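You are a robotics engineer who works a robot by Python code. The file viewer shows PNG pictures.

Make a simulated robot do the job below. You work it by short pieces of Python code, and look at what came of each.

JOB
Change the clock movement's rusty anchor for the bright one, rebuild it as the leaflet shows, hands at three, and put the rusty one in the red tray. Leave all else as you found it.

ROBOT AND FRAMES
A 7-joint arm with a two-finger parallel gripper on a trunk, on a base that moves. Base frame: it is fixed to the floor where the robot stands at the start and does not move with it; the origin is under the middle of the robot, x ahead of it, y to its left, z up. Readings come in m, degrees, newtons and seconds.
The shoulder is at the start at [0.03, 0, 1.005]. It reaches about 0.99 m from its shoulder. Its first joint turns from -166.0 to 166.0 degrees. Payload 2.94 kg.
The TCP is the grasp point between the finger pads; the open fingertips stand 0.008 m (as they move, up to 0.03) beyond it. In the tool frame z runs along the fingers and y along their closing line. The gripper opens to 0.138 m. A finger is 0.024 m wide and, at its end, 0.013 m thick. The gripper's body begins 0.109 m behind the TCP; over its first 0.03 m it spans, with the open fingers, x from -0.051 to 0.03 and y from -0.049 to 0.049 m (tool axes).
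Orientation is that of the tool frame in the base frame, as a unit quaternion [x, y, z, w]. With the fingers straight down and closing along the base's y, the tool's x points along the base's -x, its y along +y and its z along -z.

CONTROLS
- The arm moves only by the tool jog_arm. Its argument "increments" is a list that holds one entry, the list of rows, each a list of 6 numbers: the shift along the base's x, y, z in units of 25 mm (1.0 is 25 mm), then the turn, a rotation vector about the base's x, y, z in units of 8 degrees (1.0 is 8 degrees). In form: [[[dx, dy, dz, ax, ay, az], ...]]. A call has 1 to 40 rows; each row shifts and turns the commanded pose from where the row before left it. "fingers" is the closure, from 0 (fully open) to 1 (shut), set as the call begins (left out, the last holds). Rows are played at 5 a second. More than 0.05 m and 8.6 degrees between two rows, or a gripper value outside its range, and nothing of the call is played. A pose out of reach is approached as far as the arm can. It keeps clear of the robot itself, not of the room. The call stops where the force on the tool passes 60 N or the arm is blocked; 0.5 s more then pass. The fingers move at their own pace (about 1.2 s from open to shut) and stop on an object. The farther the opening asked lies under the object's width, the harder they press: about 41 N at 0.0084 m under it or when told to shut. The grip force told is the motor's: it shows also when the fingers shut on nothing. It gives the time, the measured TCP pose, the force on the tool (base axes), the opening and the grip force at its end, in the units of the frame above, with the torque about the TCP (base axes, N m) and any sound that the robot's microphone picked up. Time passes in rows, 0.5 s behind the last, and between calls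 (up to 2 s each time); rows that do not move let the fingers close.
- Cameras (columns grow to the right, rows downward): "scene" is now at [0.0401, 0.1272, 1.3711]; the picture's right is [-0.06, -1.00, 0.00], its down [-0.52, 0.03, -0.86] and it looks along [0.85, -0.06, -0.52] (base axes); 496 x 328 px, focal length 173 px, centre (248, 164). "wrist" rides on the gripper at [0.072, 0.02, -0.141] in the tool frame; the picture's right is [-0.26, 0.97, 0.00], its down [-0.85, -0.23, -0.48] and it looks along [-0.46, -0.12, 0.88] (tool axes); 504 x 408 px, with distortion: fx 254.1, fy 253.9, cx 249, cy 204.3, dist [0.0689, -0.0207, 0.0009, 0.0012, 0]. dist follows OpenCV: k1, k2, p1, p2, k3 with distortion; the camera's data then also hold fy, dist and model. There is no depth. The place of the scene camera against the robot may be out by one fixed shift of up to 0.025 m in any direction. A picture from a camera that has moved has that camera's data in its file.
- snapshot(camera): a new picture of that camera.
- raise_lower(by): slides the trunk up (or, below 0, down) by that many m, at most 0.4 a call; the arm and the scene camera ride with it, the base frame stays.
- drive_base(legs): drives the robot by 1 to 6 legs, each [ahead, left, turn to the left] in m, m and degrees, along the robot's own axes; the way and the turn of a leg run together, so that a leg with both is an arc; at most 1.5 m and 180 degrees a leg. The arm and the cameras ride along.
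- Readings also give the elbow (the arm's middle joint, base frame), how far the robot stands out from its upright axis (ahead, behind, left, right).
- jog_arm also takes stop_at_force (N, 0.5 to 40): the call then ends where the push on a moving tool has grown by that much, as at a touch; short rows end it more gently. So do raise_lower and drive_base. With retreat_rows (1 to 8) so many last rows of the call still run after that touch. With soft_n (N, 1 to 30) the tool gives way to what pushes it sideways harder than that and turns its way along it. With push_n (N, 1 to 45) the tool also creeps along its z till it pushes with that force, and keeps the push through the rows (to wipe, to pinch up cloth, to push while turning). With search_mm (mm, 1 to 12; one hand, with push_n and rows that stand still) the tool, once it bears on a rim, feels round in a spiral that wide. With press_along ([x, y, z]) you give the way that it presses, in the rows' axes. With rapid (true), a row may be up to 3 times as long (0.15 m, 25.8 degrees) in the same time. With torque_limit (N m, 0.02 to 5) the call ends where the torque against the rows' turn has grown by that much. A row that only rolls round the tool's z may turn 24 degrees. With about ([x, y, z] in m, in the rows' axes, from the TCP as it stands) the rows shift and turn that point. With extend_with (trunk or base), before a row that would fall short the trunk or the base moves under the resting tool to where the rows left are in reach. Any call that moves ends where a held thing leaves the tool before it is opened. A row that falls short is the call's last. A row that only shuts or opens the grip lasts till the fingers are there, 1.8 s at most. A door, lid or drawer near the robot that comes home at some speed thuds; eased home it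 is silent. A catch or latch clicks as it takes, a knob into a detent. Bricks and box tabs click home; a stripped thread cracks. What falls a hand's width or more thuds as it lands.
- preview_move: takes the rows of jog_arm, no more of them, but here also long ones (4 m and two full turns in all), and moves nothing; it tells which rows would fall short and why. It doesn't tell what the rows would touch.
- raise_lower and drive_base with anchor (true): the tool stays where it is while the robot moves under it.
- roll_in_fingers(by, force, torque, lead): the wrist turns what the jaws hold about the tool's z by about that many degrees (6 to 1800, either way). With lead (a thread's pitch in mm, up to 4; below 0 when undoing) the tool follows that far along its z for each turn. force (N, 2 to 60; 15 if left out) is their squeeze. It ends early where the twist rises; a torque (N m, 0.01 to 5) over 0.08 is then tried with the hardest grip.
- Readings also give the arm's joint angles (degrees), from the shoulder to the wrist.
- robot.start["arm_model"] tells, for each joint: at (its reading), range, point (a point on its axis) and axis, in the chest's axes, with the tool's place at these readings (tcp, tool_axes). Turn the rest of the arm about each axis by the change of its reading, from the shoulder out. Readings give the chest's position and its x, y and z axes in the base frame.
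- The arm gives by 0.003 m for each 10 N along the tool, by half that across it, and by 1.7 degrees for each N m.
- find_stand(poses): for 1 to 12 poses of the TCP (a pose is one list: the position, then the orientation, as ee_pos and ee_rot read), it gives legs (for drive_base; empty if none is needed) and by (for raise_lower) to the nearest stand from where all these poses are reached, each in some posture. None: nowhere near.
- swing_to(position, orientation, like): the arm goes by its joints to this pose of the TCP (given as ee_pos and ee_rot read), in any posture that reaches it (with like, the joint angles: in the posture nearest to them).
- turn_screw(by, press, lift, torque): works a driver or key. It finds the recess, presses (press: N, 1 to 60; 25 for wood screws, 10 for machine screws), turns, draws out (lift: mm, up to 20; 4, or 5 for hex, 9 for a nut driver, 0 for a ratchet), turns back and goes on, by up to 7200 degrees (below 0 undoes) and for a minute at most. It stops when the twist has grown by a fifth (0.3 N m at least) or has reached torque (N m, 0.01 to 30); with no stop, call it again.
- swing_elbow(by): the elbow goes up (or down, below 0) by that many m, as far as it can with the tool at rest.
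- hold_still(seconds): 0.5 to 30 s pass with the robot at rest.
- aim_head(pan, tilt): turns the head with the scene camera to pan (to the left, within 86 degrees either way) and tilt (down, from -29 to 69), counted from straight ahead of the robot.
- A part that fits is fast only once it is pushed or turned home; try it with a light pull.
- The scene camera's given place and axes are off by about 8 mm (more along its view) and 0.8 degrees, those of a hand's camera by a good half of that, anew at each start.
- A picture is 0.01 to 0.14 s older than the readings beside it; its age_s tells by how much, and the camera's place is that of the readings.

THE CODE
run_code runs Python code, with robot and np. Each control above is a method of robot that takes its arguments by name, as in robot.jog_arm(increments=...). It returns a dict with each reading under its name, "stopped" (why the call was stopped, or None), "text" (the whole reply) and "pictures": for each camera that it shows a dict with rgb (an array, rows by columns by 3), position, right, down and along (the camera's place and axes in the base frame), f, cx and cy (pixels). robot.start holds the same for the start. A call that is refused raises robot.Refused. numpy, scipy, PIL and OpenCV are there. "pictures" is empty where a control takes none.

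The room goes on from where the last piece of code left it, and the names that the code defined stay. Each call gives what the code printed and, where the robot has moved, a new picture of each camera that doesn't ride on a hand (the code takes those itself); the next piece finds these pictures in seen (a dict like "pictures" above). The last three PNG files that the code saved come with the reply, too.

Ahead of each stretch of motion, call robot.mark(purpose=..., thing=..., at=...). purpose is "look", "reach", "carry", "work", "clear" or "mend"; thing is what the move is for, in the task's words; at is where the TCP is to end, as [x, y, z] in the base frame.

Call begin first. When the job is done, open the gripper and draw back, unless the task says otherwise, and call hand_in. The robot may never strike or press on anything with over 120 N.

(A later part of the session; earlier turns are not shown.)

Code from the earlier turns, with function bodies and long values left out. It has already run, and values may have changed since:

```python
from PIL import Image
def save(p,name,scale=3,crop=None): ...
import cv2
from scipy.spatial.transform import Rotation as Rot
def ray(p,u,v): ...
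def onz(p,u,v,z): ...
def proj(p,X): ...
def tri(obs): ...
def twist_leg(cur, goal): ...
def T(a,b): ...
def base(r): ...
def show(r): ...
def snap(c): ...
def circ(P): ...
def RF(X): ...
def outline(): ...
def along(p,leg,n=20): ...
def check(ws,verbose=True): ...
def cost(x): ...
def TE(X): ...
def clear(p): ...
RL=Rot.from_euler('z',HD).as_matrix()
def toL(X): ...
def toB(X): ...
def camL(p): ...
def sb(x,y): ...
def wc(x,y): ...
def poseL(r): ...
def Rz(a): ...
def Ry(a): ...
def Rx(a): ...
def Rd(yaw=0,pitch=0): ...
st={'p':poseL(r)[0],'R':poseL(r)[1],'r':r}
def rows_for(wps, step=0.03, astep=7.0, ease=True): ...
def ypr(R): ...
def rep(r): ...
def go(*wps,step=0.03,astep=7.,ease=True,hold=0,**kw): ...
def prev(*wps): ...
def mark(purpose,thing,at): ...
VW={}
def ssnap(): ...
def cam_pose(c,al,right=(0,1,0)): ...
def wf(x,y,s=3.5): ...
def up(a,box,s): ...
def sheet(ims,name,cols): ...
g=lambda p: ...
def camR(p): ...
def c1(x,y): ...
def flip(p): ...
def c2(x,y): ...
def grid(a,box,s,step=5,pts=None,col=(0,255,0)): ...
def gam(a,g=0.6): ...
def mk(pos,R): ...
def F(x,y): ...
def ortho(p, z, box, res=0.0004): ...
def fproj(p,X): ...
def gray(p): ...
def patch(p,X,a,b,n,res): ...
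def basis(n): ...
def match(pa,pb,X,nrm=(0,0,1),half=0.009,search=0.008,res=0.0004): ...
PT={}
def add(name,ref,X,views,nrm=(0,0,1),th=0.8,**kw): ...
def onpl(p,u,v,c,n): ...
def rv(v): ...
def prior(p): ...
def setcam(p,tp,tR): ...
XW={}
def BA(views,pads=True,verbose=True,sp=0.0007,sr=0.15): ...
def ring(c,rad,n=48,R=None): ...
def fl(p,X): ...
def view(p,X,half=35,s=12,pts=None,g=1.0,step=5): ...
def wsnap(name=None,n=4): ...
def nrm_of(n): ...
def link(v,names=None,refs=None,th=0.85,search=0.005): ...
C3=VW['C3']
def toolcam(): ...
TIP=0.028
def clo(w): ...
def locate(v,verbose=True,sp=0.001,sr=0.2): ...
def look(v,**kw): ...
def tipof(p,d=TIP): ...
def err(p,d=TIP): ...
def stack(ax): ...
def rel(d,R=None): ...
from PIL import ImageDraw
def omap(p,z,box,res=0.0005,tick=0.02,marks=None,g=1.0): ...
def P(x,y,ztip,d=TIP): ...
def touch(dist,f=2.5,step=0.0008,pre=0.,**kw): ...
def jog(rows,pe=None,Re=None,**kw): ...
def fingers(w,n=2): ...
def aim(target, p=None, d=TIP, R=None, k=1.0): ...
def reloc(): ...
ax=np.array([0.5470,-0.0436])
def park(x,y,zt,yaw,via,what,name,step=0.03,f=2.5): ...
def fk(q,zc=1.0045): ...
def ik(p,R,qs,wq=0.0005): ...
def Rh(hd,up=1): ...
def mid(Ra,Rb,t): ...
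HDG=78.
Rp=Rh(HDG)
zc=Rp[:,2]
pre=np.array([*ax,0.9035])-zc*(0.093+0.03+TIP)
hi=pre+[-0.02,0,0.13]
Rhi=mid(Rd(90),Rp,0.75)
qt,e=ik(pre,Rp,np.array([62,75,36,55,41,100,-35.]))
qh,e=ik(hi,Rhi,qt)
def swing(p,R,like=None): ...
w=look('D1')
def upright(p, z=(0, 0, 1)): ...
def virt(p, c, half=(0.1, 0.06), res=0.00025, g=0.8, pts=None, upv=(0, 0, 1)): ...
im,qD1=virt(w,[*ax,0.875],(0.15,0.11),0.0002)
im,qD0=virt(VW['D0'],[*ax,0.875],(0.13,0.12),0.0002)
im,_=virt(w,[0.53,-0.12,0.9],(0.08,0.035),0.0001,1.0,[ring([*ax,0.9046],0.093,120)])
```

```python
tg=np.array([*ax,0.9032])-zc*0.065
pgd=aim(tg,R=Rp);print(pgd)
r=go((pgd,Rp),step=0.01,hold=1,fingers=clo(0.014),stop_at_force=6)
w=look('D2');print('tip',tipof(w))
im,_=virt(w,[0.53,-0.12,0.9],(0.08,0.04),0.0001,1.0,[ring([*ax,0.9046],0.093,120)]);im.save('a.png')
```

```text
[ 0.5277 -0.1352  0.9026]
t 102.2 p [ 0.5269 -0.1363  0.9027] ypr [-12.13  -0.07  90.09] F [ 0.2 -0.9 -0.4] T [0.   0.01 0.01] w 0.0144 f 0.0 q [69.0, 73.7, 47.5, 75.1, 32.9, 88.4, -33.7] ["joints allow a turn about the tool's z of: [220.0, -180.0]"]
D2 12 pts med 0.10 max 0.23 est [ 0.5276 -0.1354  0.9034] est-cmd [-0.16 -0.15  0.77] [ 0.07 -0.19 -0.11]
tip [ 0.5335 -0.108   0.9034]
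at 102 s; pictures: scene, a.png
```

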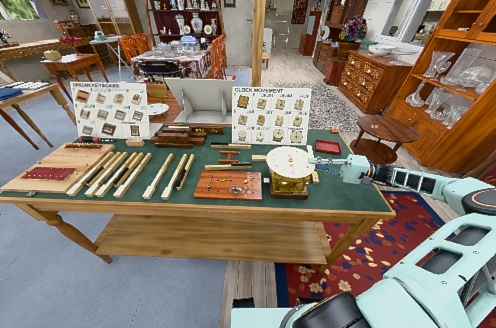

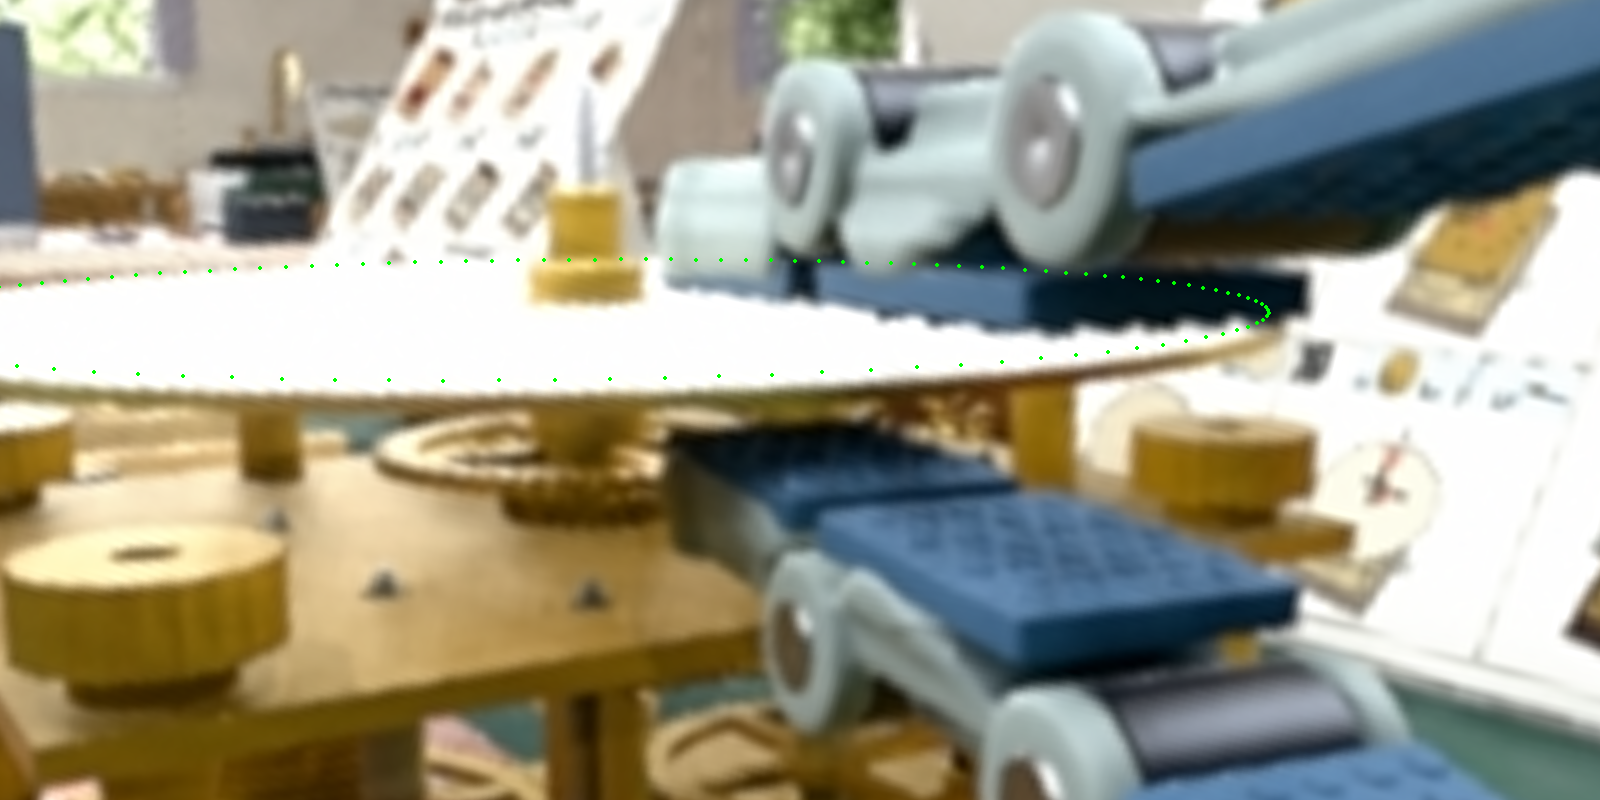

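```python
r=robot.hold_still(seconds=0.5);F0=np.array(r['mean force']) if 'mean force' in r else None;print(F0,r['torque'])
r=jog([[0.]*6]*3,st['p'],st['R'],fingers=1.0)
w=look('D3');print('tip',tipof(w))
mark('work','lift the dial off its feet',st['p']+[0,0,0.06])
r=go(rel([0,0,0.005]),step=0.001,ease=False,stop_at_force=9,hold=3)
w=look('D4');print('tip',tipof(w))
sheet([virt(VW[n],[0.54,-0.06,0.895],(0.12,0.04),0.00015,1.0)[0] for n in ('D3','D4')],'a.png',1)
```

```text
[-0.3  -0.08 -0.51] [0.0, -0.01, 0.01]
t 103.9 p [ 0.5268 -0.1365  0.9024] ypr [-12.05  -0.01  89.92] F [ 0.1  0.  -0.2] T [-0.02  0.   -0.03] w 0.002 f 37.1 q [69.0, 73.7, 47.4, 75.1, 32.9, 88.4, -33.7] ['mean force: [0.2, 0.17, 0.1]', "joints allow a turn about the tool's z of: [220.0, -180.0]"]
D3 13 pts med 0.10 max 0.31 est [ 0.5274 -0.1355  0.903 ] est-cmd [-0.34 -0.27  0.38] [ 0.02 -0.18 -0.11]
tip [ 0.5333 -0.1081  0.903 ]
t 105.7 p [ 0.5282 -0.1335  0.9064] ypr [-12.05  -0.06  89.6 ] F [-0.3  1.5 -2.9] T [-0.27  0.08  0.05] w 0.002 f 38.1 q [69.0, 73.1, 47.5, 75.3, 32.9, 88.3, -33.4] ['mean force: [0.96, -0.43, -3.0]', "joints allow a turn about the tool's z of: [220.0, -180.0]"]
D4 13 pts med 0.20 max 0.39 est [ 0.5279 -0.1359  0.9082] est-cmd [ 0.13 -0.63  0.62] [-0.28  0.23  0.08]
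tip [ 0.5337 -0.1085  0.9081]
at 106 s; pictures: scene, a.png
```

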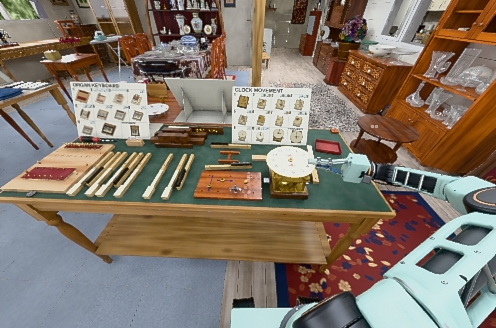

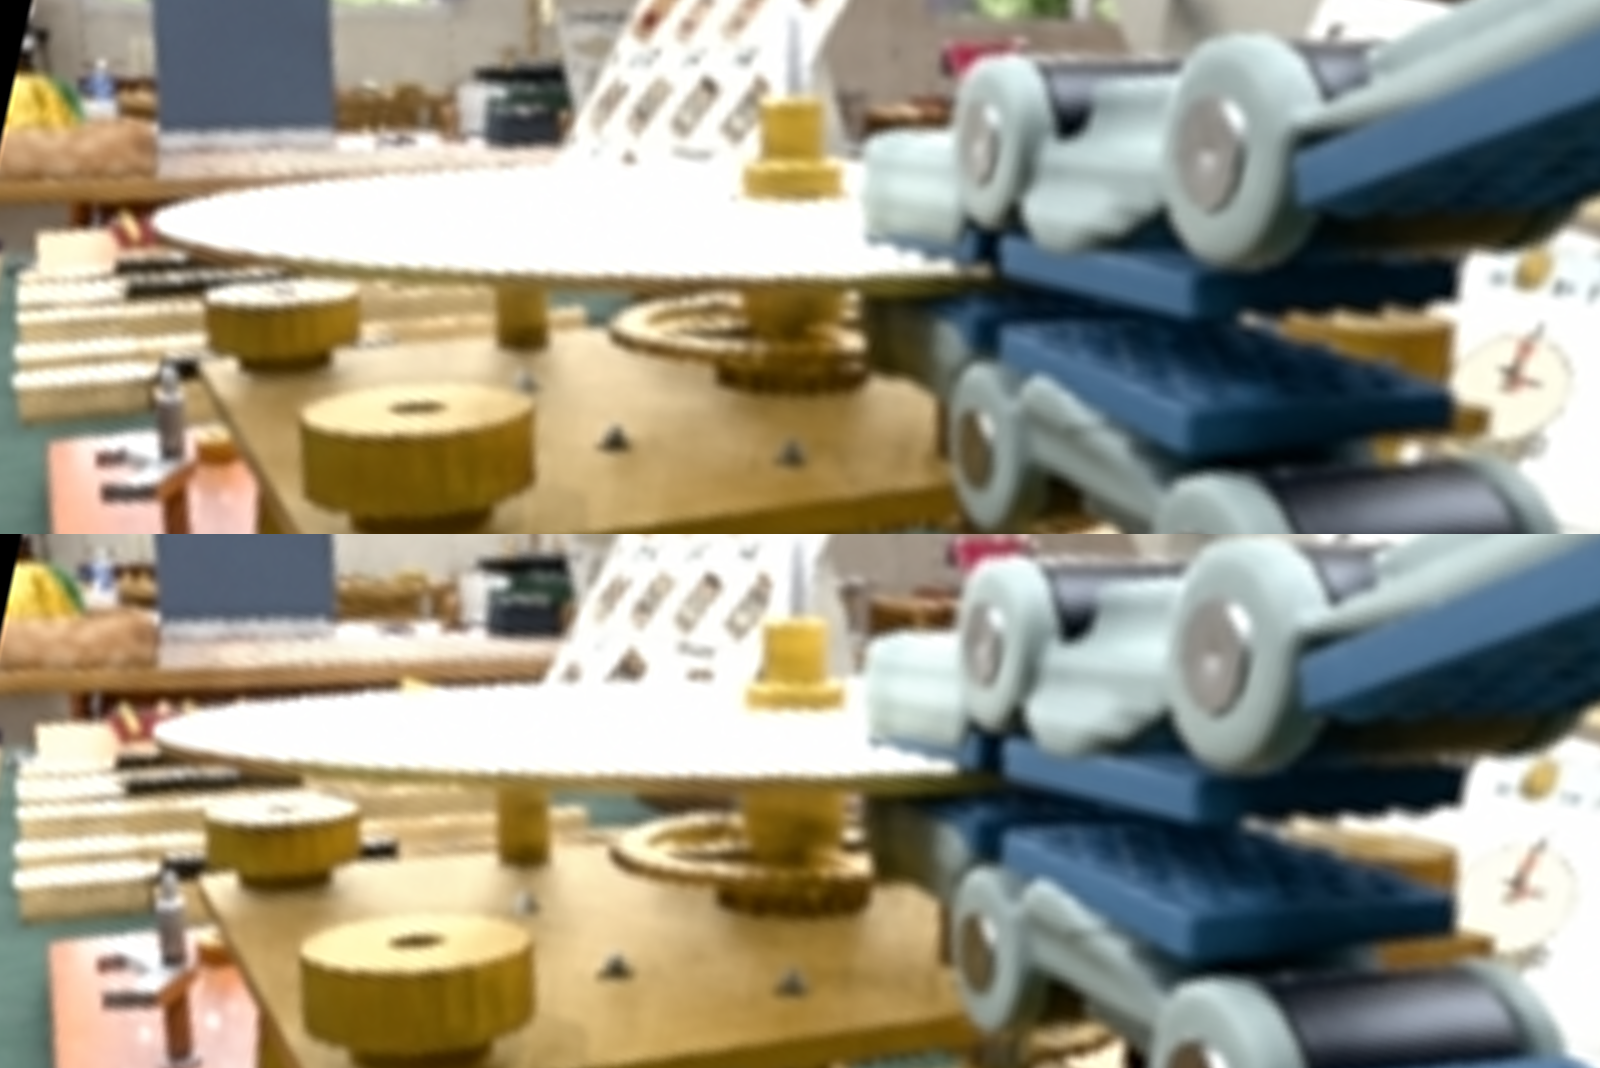

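```python
def dialpose(p,T): # T=(centre,R) in tool frame -> world
    return p['ep']+p['eR']@T[0],p['eR']@T[1]
D3=VW['D3'];D4=VW['D4']
T0=(D3['eR'].T@(np.array([*ax,0.9037])-D3['ep']),D3['eR'].T)
print(T0[0])
def toolview(p):
    q=dict(toolcam());q['rgb']=p['rgb'];return q
def tv(p,pts=None): return virt(toolview(p),[0.025,-0.005,0.07],(0.10,0.035),0.00012,1.0,pts,upv=(0,1,0))
rim=ring(T0[0],0.093,150,T0[1])
sheet([tv(VW[n],[rim])[0] for n in ('D3','D4')],'a.png',1)
```

```text
[0.0001 0.0006 0.094 ]
at 106 s; pictures: a.png
```

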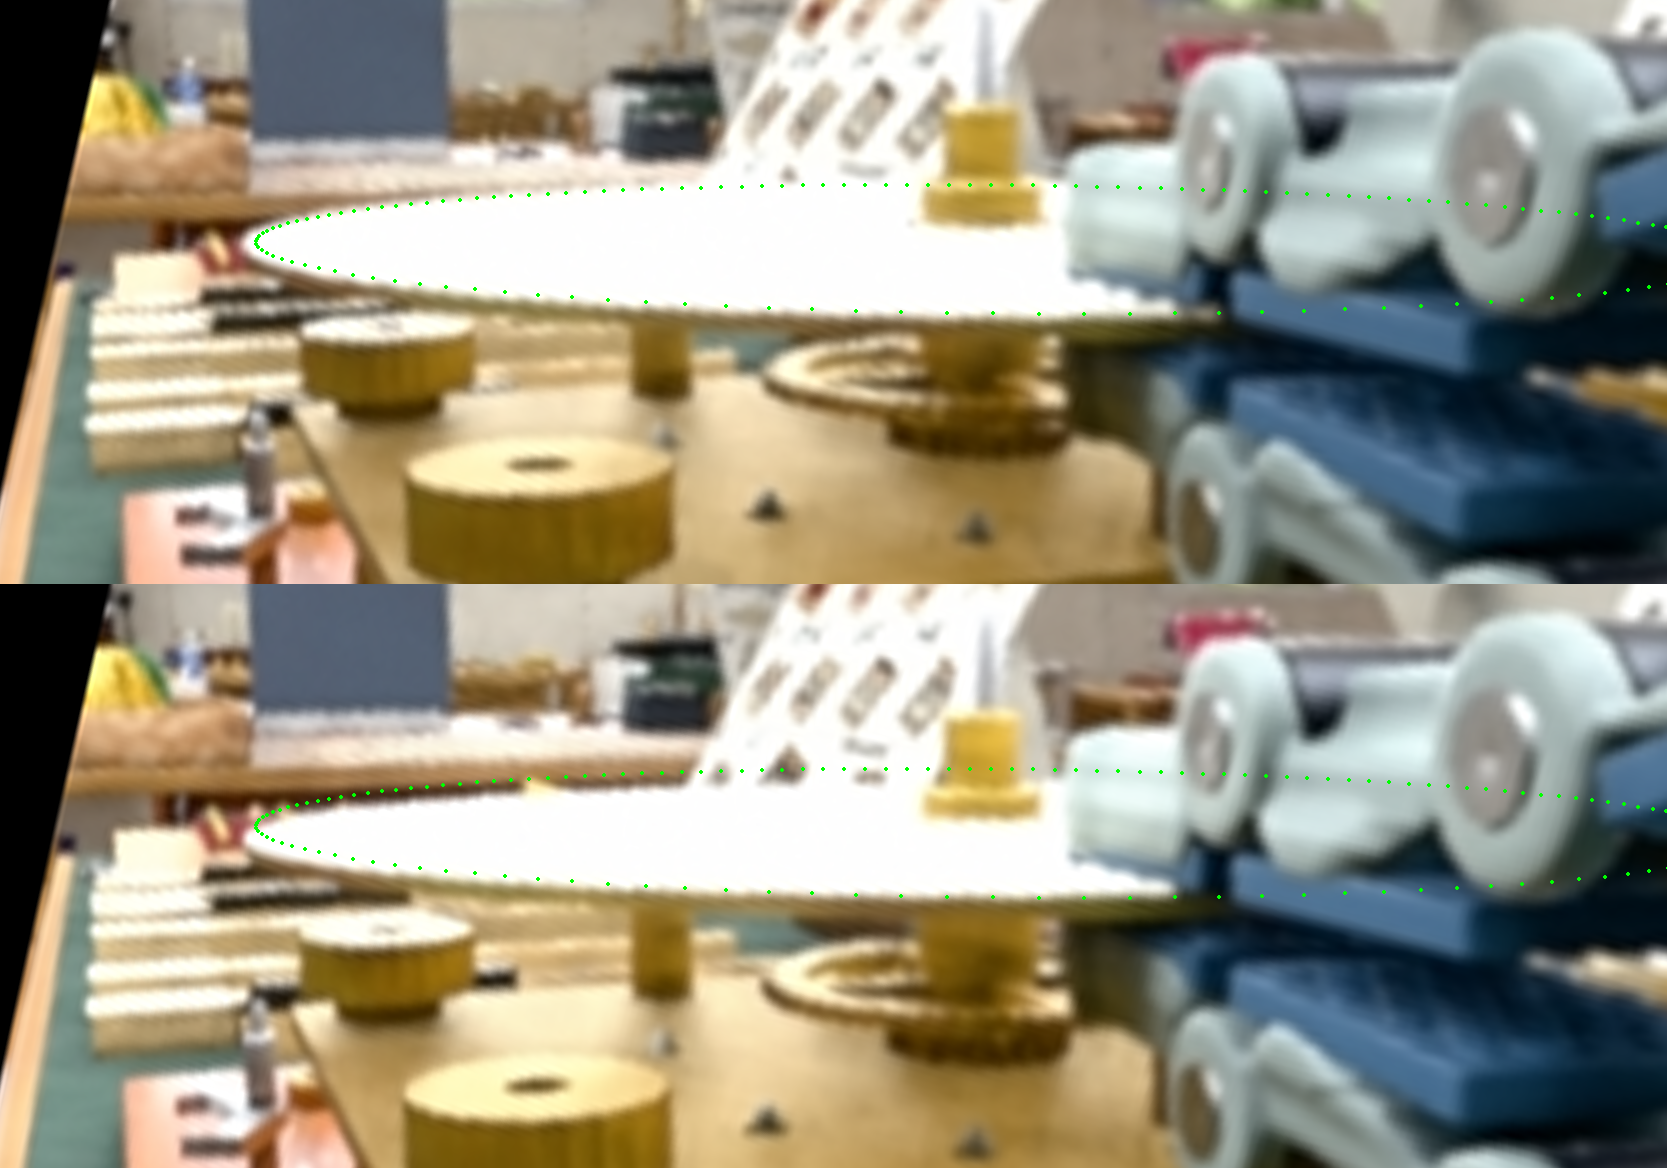

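```python
def Rhp(hd,up_deg): return Rh(hd)@Rx(-up_deg)
print(Rhp(78,1.5)[:,2])
Rl=Rhp(78,1.5)
r=go(rel([0,0,0.004],Rl),step=0.002,astep=0.75,ease=False,stop_at_force=5)
if not r['stopped']:
    r=go(rel([0,0,0.012]),step=0.003,ease=False,stop_at_force=5,hold=2)
w=look('D5');print('tip',tipof(w))
a=virt(w,[0.54,-0.06,0.895],(0.12,0.045),0.00015,1.0)[0]
if not r['stopped']:
    r=go(rel([0,0,0.055]),step=0.006,stop_at_force=5,hold=2)
w=look('D6');print('tip',tipof(w))
sheet([a,virt(w,[0.54,-0.06,0.925],(0.12,0.075),0.00015,1.0)[0]],'a.png',1)
tv(w,[rim])[0].save('b.png')
D0v=VW['D0'];f3=lambda x,y:F(x/3-0.5,y/3-0.5)
print('stand corner',tri([(D0v,*f3(1360,948)),(VW['C11'],*wf(650,1262))]))
print('board corner bottom',tri([(D0v,*f3(1033,951)),(qD1,177,885)]), 'top',tri([(D0v,*f3(1017,951)),(qD1,168,840),(VW['B1'],*wf(1369,1182))]))
for z in (0.772,0.776): print([onz(D0v,*f3(*uv),z) for uv in [(1511,1125),(1511,1163),(1100,1020),(1100,1047),(1360,948)]],[onz(C3,*wf(*uv),z) for uv in [(1760,1237),(1760,1282),(1200,1378),(1200,1424)]])
```

```text
[0.2078 0.9778 0.0262]
t 106.6 p [ 0.5273 -0.1346  0.9114] ypr [-12.06  -0.02  90.98] F [ 0.4 -0.7 -2.7] T [-0.24  0.05  0.  ] w 0.002 f 37.4 q [69.3, 73.4, 47.9, 75.3, 33.6, 88.8, -33.3] ["joints allow a turn about the tool's z of: [220.0, -180.0]"]
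t 108.0 p [ 0.5288 -0.1348  0.9248] ypr [-12.14  -0.21  91.34] F [ 0.4 -0.2 -3.2] T [-0.3   0.07  0.  ] w 0.002 f 37.7 q [69.5, 72.4, 48.4, 75.7, 34.4, 89.1, -32.4] ['mean force: [-0.28, -0.03, -3.24]', "joints allow a turn about the tool's z of: [220.0, -180.0]"]
D5 11 pts med 0.08 max 0.49 est [ 0.5282 -0.1357  0.9239] est-cmd [ 0.47 -0.5   0.28] [-0.15  0.15 -0.06]
tip [ 0.5341 -0.1084  0.9245]
t 111.1 p [ 0.5276 -0.1348  0.978 ] ypr [-12.14  -0.21  91.34] F [-0.1 -0.4 -2.7] T [-0.24  0.09 -0.01] w 0.002 f 37.9 q [70.8, 67.0, 50.7, 77.3, 37.2, 89.9, -28.7] ['mean force: [0.0, 0.33, -3.05]', "joints allow a turn about the tool's z of: [210.0, -190.0]"]
D6 4 pts med 0.06 max 0.10 est [ 0.5274 -0.1357  0.9782] est-cmd [-0.38 -0.45 -0.4 ] [-0.04  0.08 -0.15]
tip [ 0.5333 -0.1083  0.9789]
stand corner (array([ 0.4506, -0.1114,  0.7819]), [0.0014, 0.0014])
board corner bottom (array([0.4448, 0.0758, 0.7794]), [0.0001, 0.0001]) top (array([0.4431, 0.071 , 0.7932]), [0.0009, 0.0003, 0.0006])
[array([ 0.4047, -0.1376,  0.772 ]), array([ 0.3945, -0.1347,  0.772 ]), array([0.4151, 0.036 , 0.772 ]), array([0.4031, 0.0382, 0.772 ]), array([ 0.4524, -0.1047,  0.772 ])] [array([ 0.3951, -0.3118,  0.772 ]), array([ 0.3841, -0.3027,  0.772 ]), array([ 0.4039, -0.1103,  0.772 ]), array([ 0.3933, -0.1054,  0.772 ])]
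[array([ 0.4051, -0.1401,  0.776 ]), array([ 0.3951, -0.1373,  0.776 ]), array([0.4154, 0.0312, 0.776 ]), array([0.4035, 0.0334, 0.776 ]), array([ 0.4521, -0.1077,  0.776 ])] [array([ 0.396 , -0.3086,  0.776 ]), array([ 0.3851, -0.2996,  0.776 ]), array([ 0.4047, -0.1093,  0.776 ]), array([ 0.3942, -0.1045,  0.776 ])]
at 111 s; pictures: scene, a.png, b.png
```

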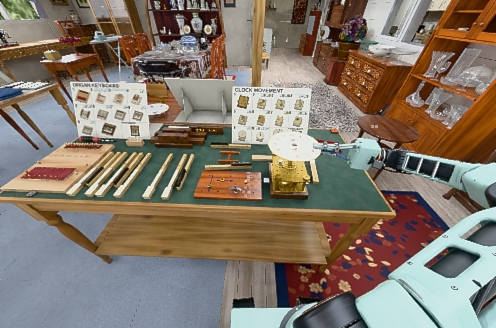

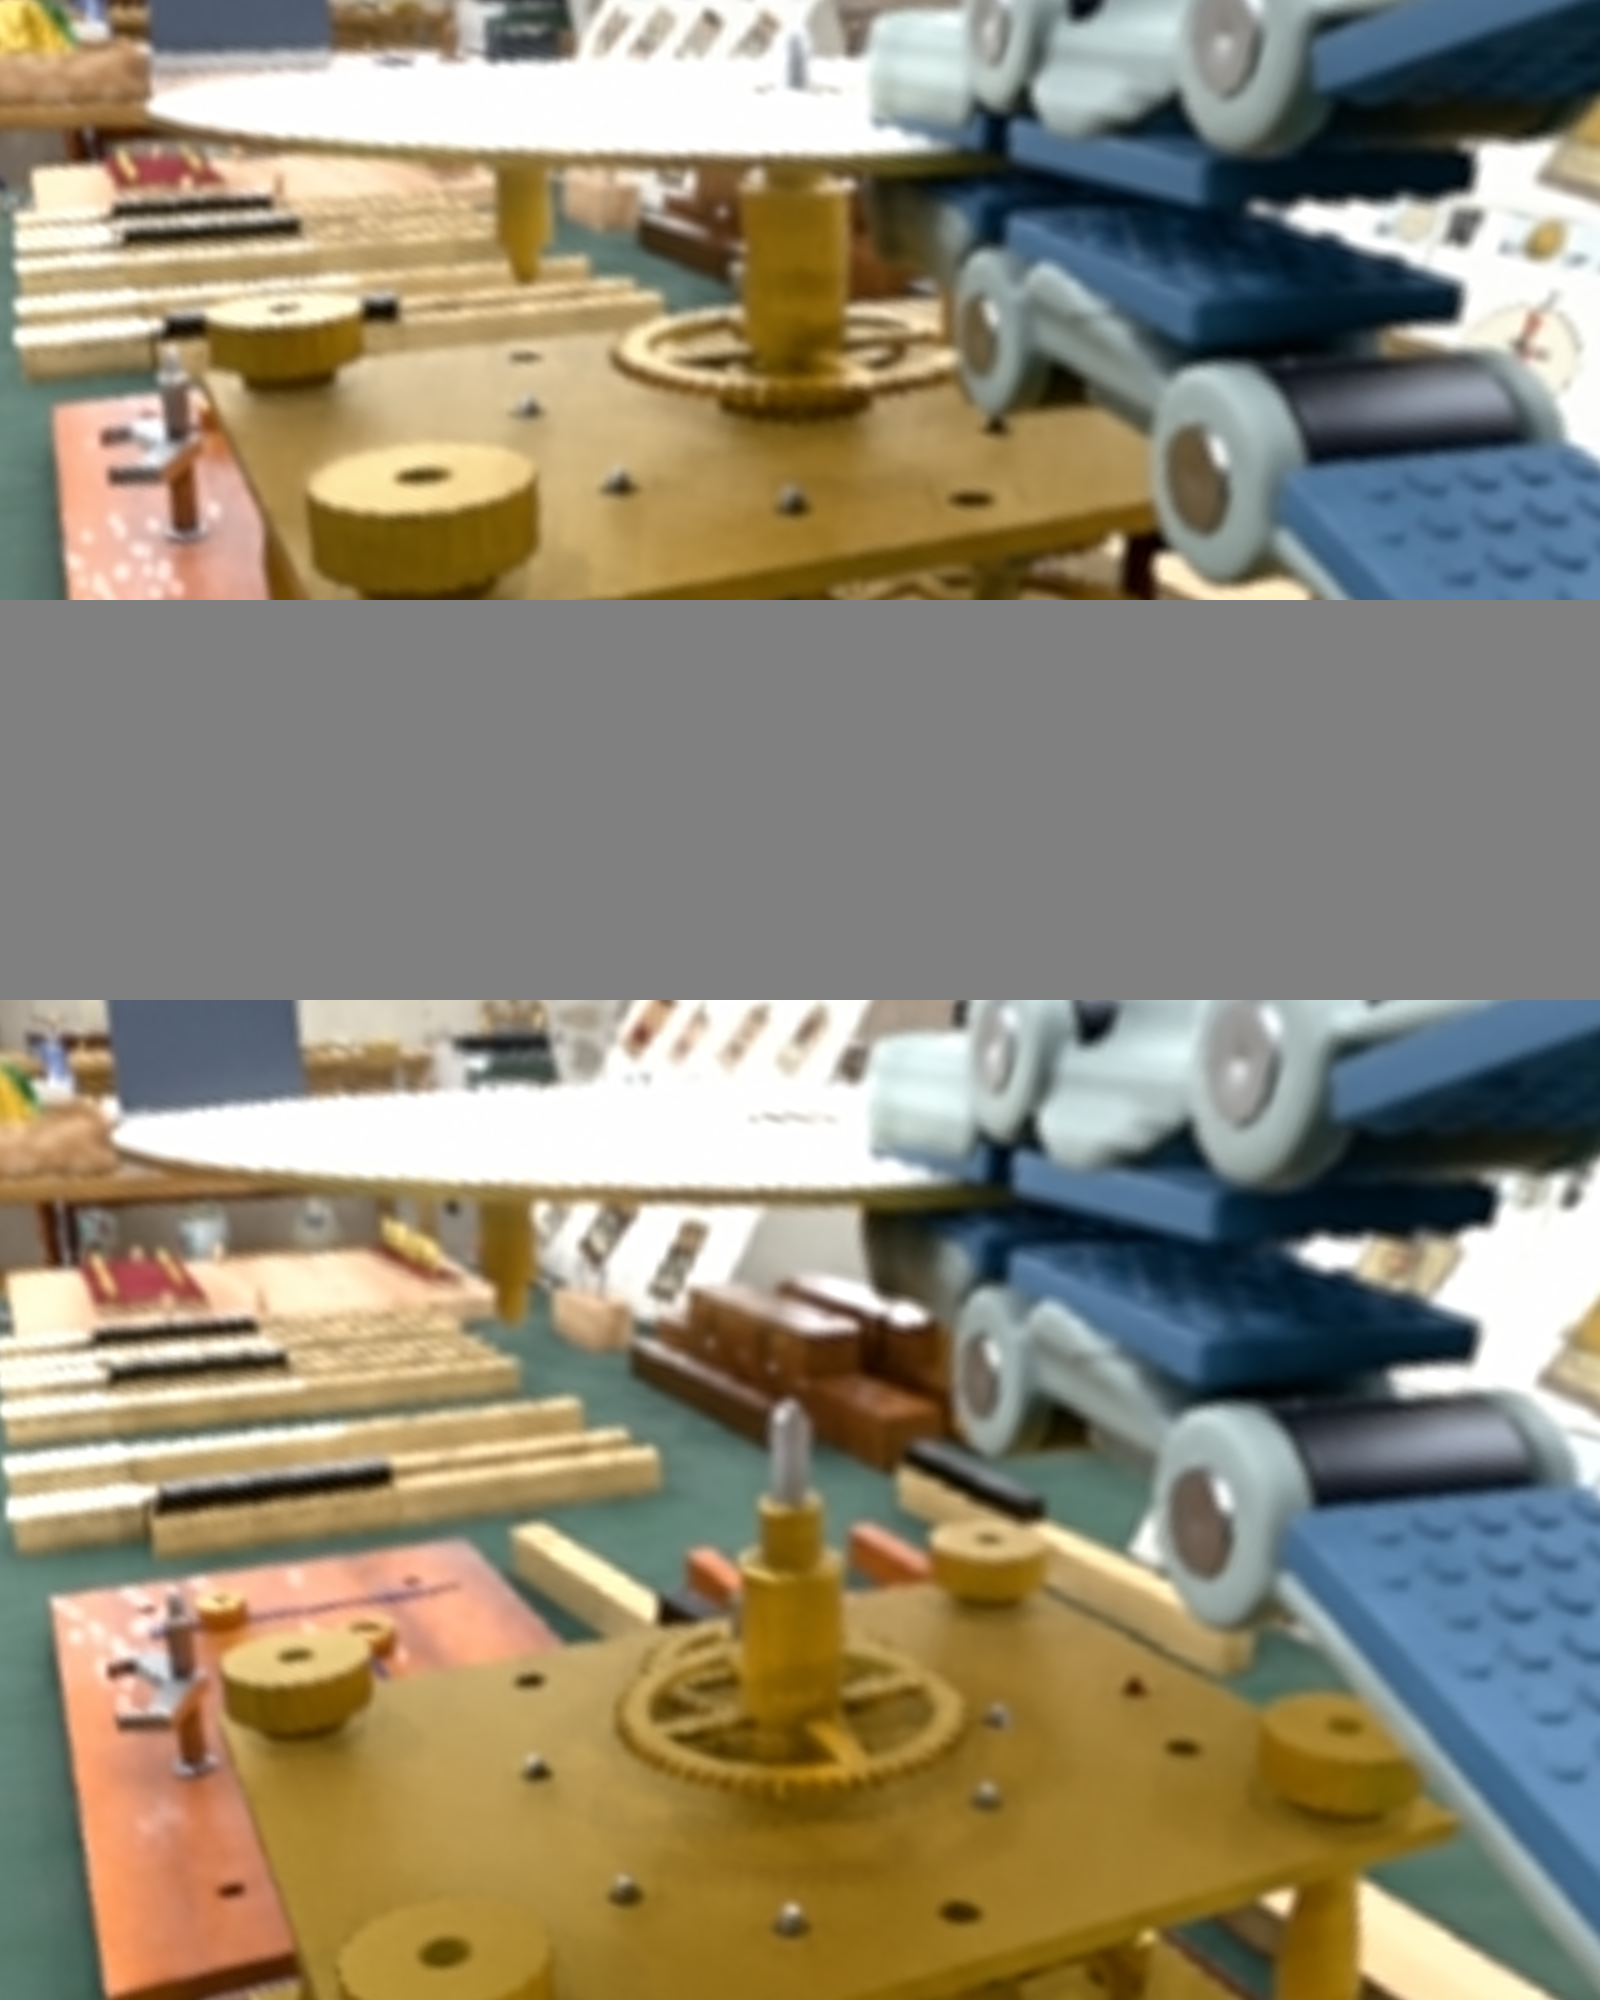

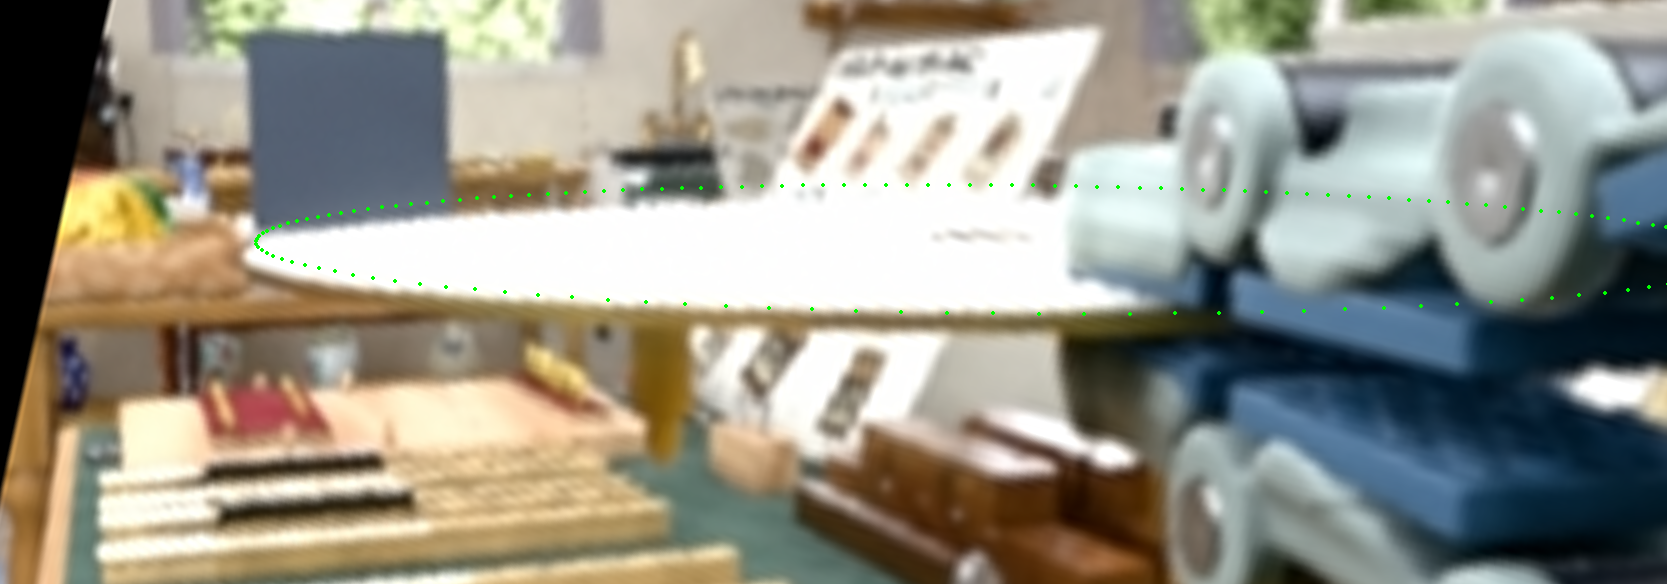

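```python
def dialwp(x,y,z,hd,up=1.5):
    R=Rhp(hd,up);h=Rh(hd)[:,2];return (np.array([x,y,z])-h*0.094,R)
way=[dialwp(0.535,-0.12,0.98,68),dialwp(0.505,-0.22,0.965,48),dialwp(0.483,-0.29,0.91,30),dialwp(0.48,-0.30,0.86,25),dialwp(0.48,-0.30,0.828,25)]
prev(*way)
mark('carry','the dial to the table',dialwp(0.48,-0.30,0.816,25)[0])
r=go(*way,step=0.018,astep=4,hold=2)
w=look('D7');print('tip',tipof(w),'elbow',toL(r['elbow']))
virt(w,[0.45,-0.30,0.81],(0.14,0.075),0.00018,0.8)[0].save('a.png')
s=ssnap();save(s,'b.png',7,(270,140,450,260))
```

```text
every row is in reach
t 116.0 p [ 0.3933 -0.3397  0.8283] ypr [-64.87  -0.22  91.21] F [ 0.3 -0.1 -3. ] T [-0.1   0.25 -0.01] w 0.002 f 37.9 q [106.9, 72.3, 39.9, 100.9, 51.7, 65.3, -59.5] ['mean force: [0.05, 0.07, -3.65]', "joints allow a turn about the tool's z of: [240.0, -170.0]"]
D7 28 pts med 0.16 max 0.46 est [ 0.3945 -0.3395  0.8279] est-cmd [-0.29  0.18 -0.07] [0.04 0.23 0.2 ]
tip [ 0.4198 -0.3276  0.8286] elbow [-0.0532 -0.3427  1.0862]
at 116 s; pictures: scene, a.png, b.png
```

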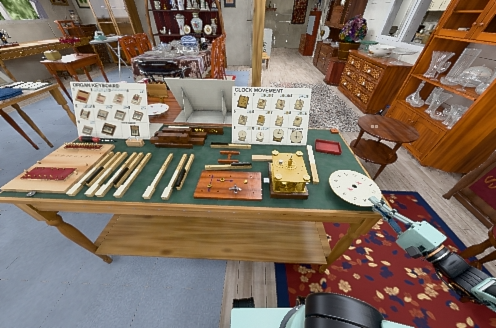

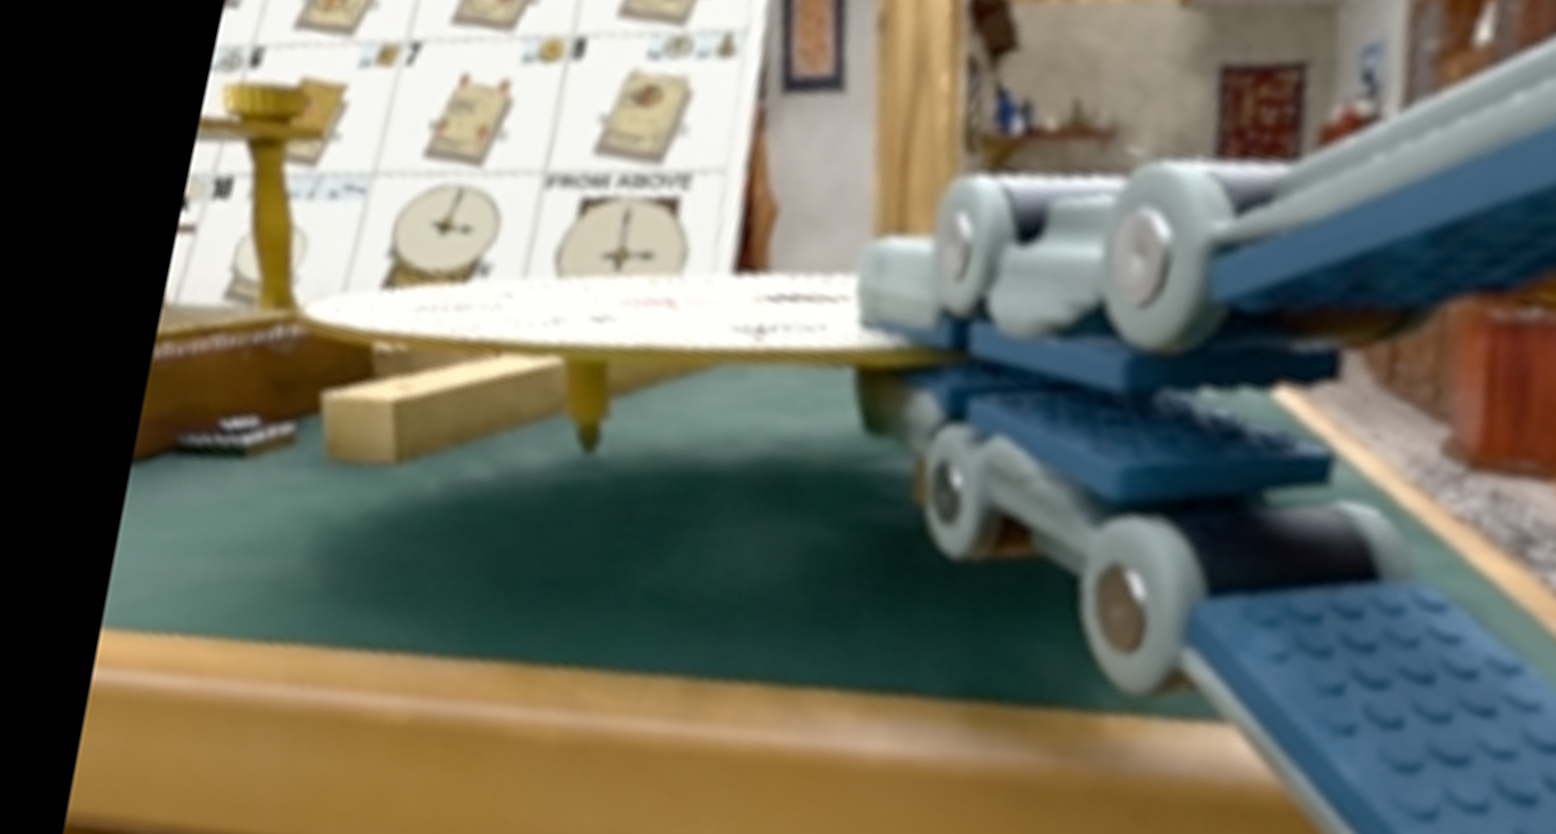

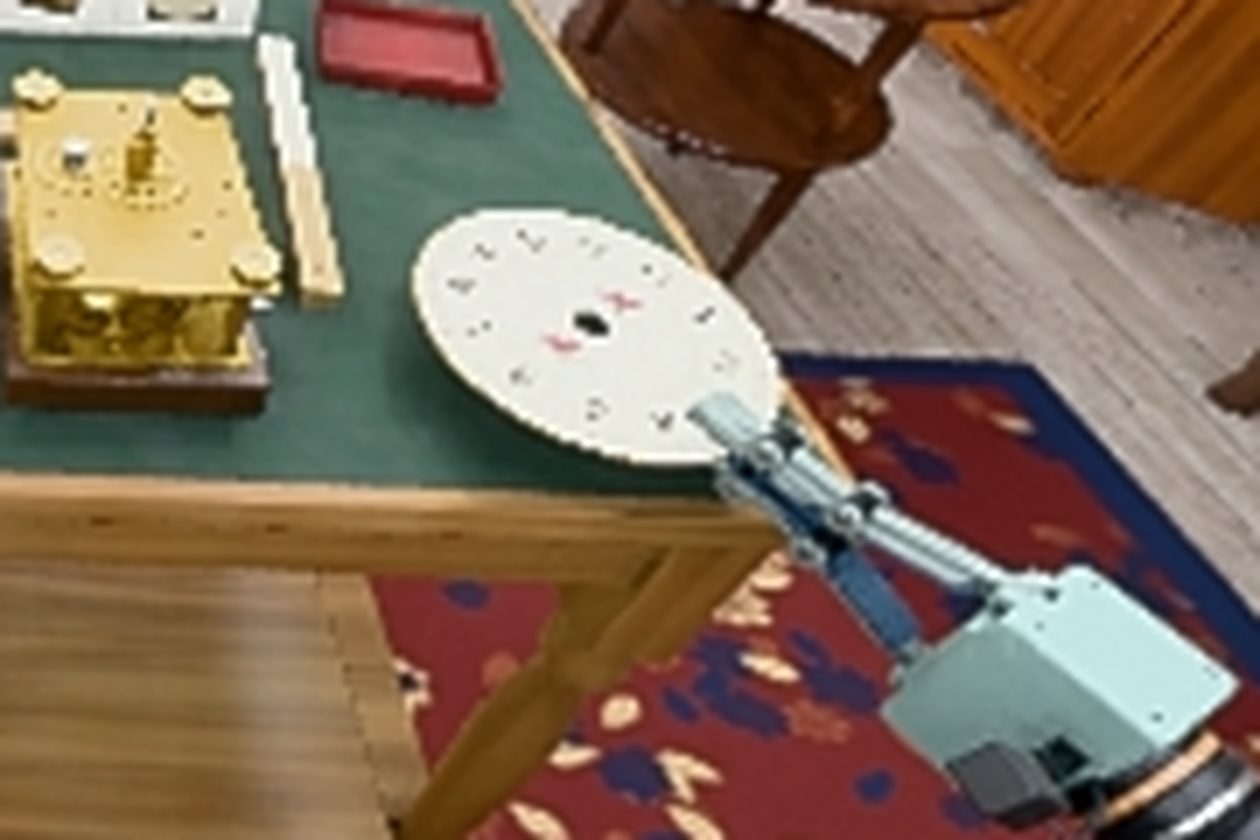

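```python
_,qD6=virt(VW['D6'],[0.54,-0.06,0.925],(0.12,0.075),0.00015,1.0)
FEET=np.array([onz(qD6,x,y-1000,0.873) for x,y in [(528,1681),(960,1912),(1183,1748)]]);print(FEET,FEET[:,:2]-ax)
print('rusty pivot',onz(qD6,1133,690,0.873))
r=touch(0.018,f=2.0,pre=0.007)
r=robot.hold_still(seconds=0.6);st['r']=r;rep(r)
w=look('D8');print('tip',tipof(w))
virt(w,[0.45,-0.30,0.81],(0.14,0.06),0.00018,0.8)[0].save('a.png')
```

```text
[[ 0.5199  0.0109  0.873 ]
 [ 0.5455 -0.097   0.873 ]
 [ 0.6093 -0.0716  0.873 ]] [[-0.0271  0.0545]
 [-0.0015 -0.0534]
 [ 0.0623 -0.028 ]]
rusty pivot [ 0.618 -0.048  0.873]
t 118.7 p [ 0.3948 -0.3387  0.8162] ypr [-64.87  -0.07  91.26] F [ 0.3  0.6 -2.9] T [-0.15  0.22 -0.01] w 0.002 f 37.9 q [106.4, 73.8, 39.3, 99.9, 51.3, 65.4, -60.2] ["joints allow a turn about the tool's z of: [240.0, -170.0]", "stopped in row 11: the force on the tool changed by as much as was asked; the commanded pose now lies on the row's line, as far along as the tool got"]
t 119.3 p [ 0.3948 -0.3388  0.8163] ypr [-64.87  -0.07  91.26] F [-0.5 -0.1 -3.4] T [-0.1   0.21  0.06] w 0.002 f 37.9 q [106.4, 73.8, 39.3, 99.9, 51.3, 65.4, -60.2] ['mean force: [0.56, 0.33, -2.69]']
D8 30 pts med 0.17 max 0.56 est [ 0.3951 -0.3394  0.8166] est-cmd [0.3  0.32 0.39] [0.04 0.15 0.22]
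tip [ 0.4204 -0.3275  0.8173]
at 119 s; pictures: scene, a.png
```

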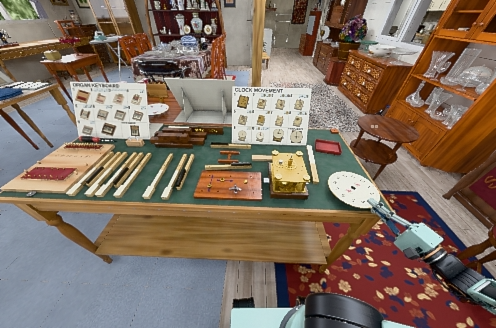

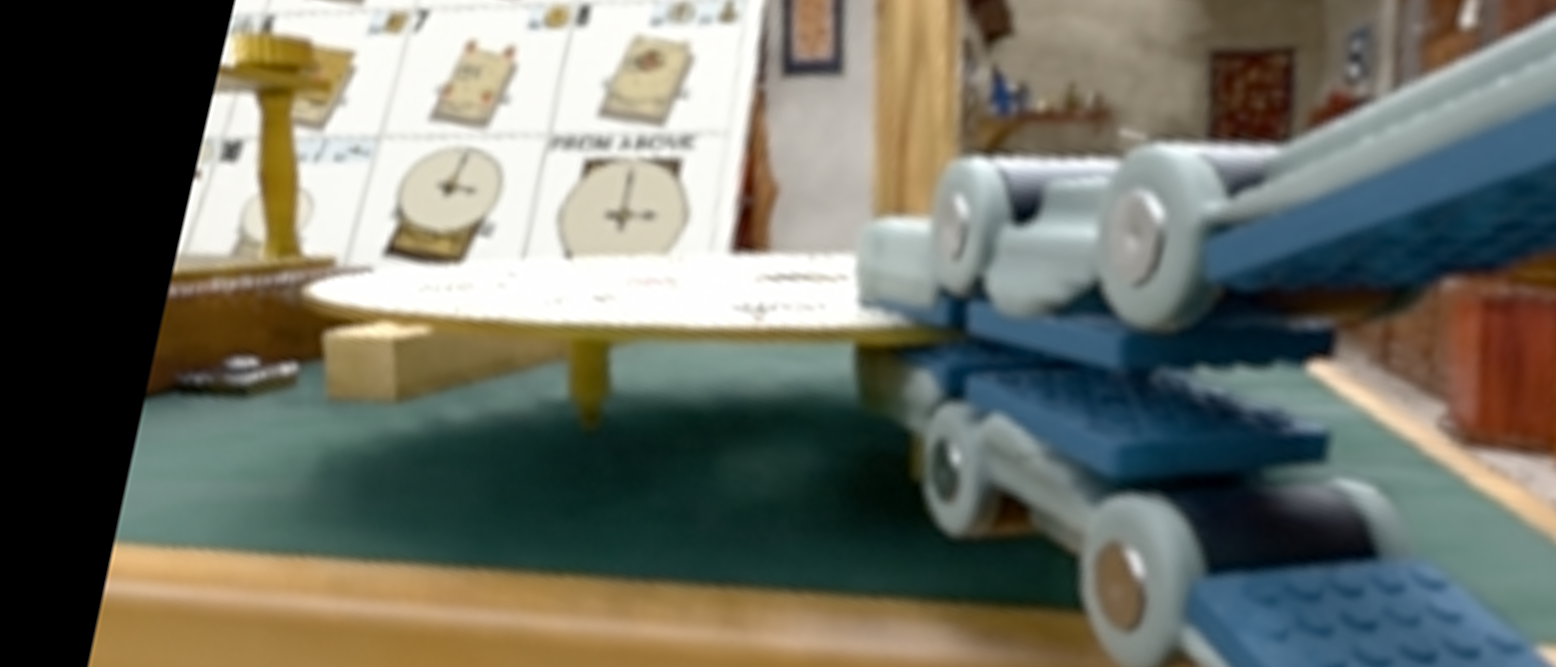

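```python
r=go(rel([0,0,-0.0003],Rh(25)),astep=0.75,ease=False,hold=3)
w=look('D9');print('tip',tipof(w))
tv(w,[rim])[0].save('a.png')
```

```text
t 120.3 p [ 0.3943 -0.3387  0.8164] ypr [-65.13  -0.02  90.33] F [ 0.6  0.1 -0.1] T [ 0.02 -0.   -0.07] w 0.002 f 37.2 q [106.6, 73.1, 39.3, 100.6, 51.5, 64.5, -60.4] ['mean force: [-0.36, -0.55, -0.22]', "joints allow a turn about the tool's z of: [240.0, -170.0]"]
D9 19 pts med 0.18 max 0.60 est [ 0.3947 -0.3395  0.8171] est-cmd [-0.12  0.22  1.22] [ 0.24 -0.45 -0.08]
tip [ 0.4201 -0.3277  0.8174]
at 120 s; pictures: scene, a.png
```

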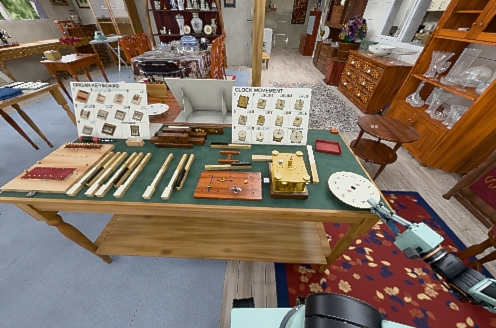

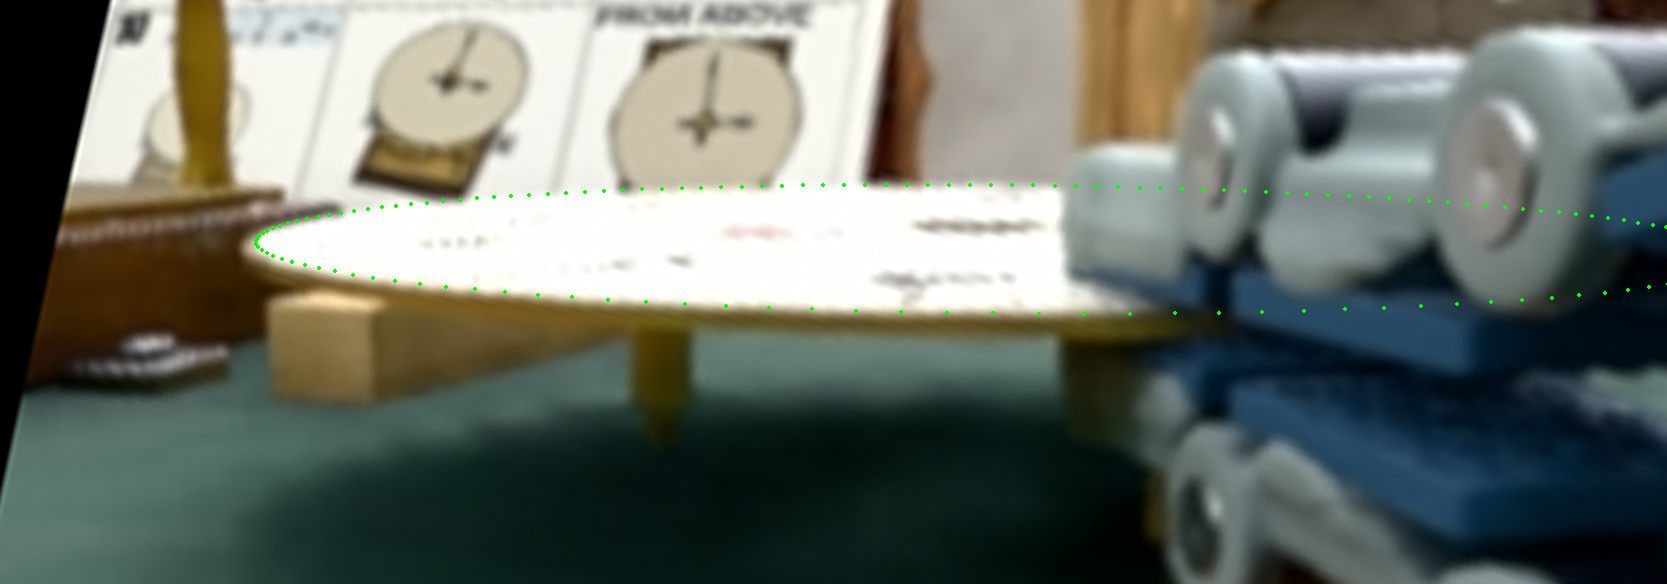

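```python
DIALPARK=(st['p'].copy(),st['R'].copy());h25=Rh(25)[:,2]
mark('clear','the dial',st['p']-h25*0.045)
r=fingers(0.013,2);w=look('D10')
p0=st['p'].copy();Ra=Rh(25);Rb_=Rd(0)
r=go((p0-h25*0.042,Ra),step=0.012,stop_at_force=4)
w=look('D11')
way=[(p0-h25*0.05+[0,0,0.05],Ra),(np.array([0.40,-0.29,0.96]),mid(Ra,Rb_,0.35)),(np.array([0.49,-0.15,1.0]),mid(Ra,Rb_,0.8)),(P(ax[0],ax[1],0.955),Rb_)]
prev(*way)
mark('reach','the hour wheel',P(*ax,0.895))
r=go(*way,step=0.03,astep=7,hold=1,fingers=clo(0.03))
for n in list(PT):
    if n[0]=='n' or n=='rose': XW['old_'+n]=XW[n]
DIALPTS=[n for n in PT if n[0]=='n' or n=='rose']
SKIP=set(DIALPTS)
def look(v,**kw):
    p=wsnap(v);link(v,names=[n for n in PT if n not in SKIP],**kw);return locate(v)
w=look('E0');print('tip',tipof(w));save(flip(w),'a.png',3.5)
```

```text
t 121.1 p [ 0.3946 -0.3397  0.8151] ypr [-65.05  -0.15  89.95] F [-0.3 -0.2  0.4] T [ 0.02 -0.01  0.01] w 0.0137 f 0.0 q [106.5, 72.8, 39.2, 100.7, 51.5, 64.3, -60.1] ['mean force: [0.05, -0.32, -0.14]', "joints allow a turn about the tool's z of: [240.0, -170.0]"]
D10 28 pts med 0.17 max 0.47 est [ 0.3952 -0.3398  0.8157] est-cmd [ 0.39 -0.12 -0.18] [ 0.13 -0.05 -0.06]
t 123.3 p [ 0.3571 -0.358   0.8166] ypr [-65.05  -0.15  89.95] F [ 0.3 -0.4  0.6] T [0.   0.01 0.01] w 0.0137 f 0.2 q [109.3, 71.9, 37.0, 98.9, 48.8, 69.0, -58.6] ["joints allow a turn about the tool's z of: [240.0, -170.0]"]
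D11 30 pts med 0.16 max 0.54 est [ 0.3569 -0.3574  0.8166] est-cmd [0.21 0.09 0.71] [ 0.16  0.03 -0.01]
every row is in reach
t 127.7 p [ 0.5461 -0.0416  0.9837] ypr [ 0.05 -0.08  0.14] F [-0.  -0.2 -0.8] T [-0.    0.01  0.01] w 0.03 f 0.2 q [33.9, 28.2, 42.0, 83.1, -19.0, 76.0, 9.4] ["joints allow a turn about the tool's z of: [180.0, -210.0]"]
E0 7 pts med 0.06 max 0.29 est [ 0.5465 -0.042   0.9841] est-cmd [-0.49  1.56  1.09] [ 0.01  0.01 -0.1 ]
tip [ 0.5465 -0.042   0.9561]
at 128 s; pictures: scene, a.png
```

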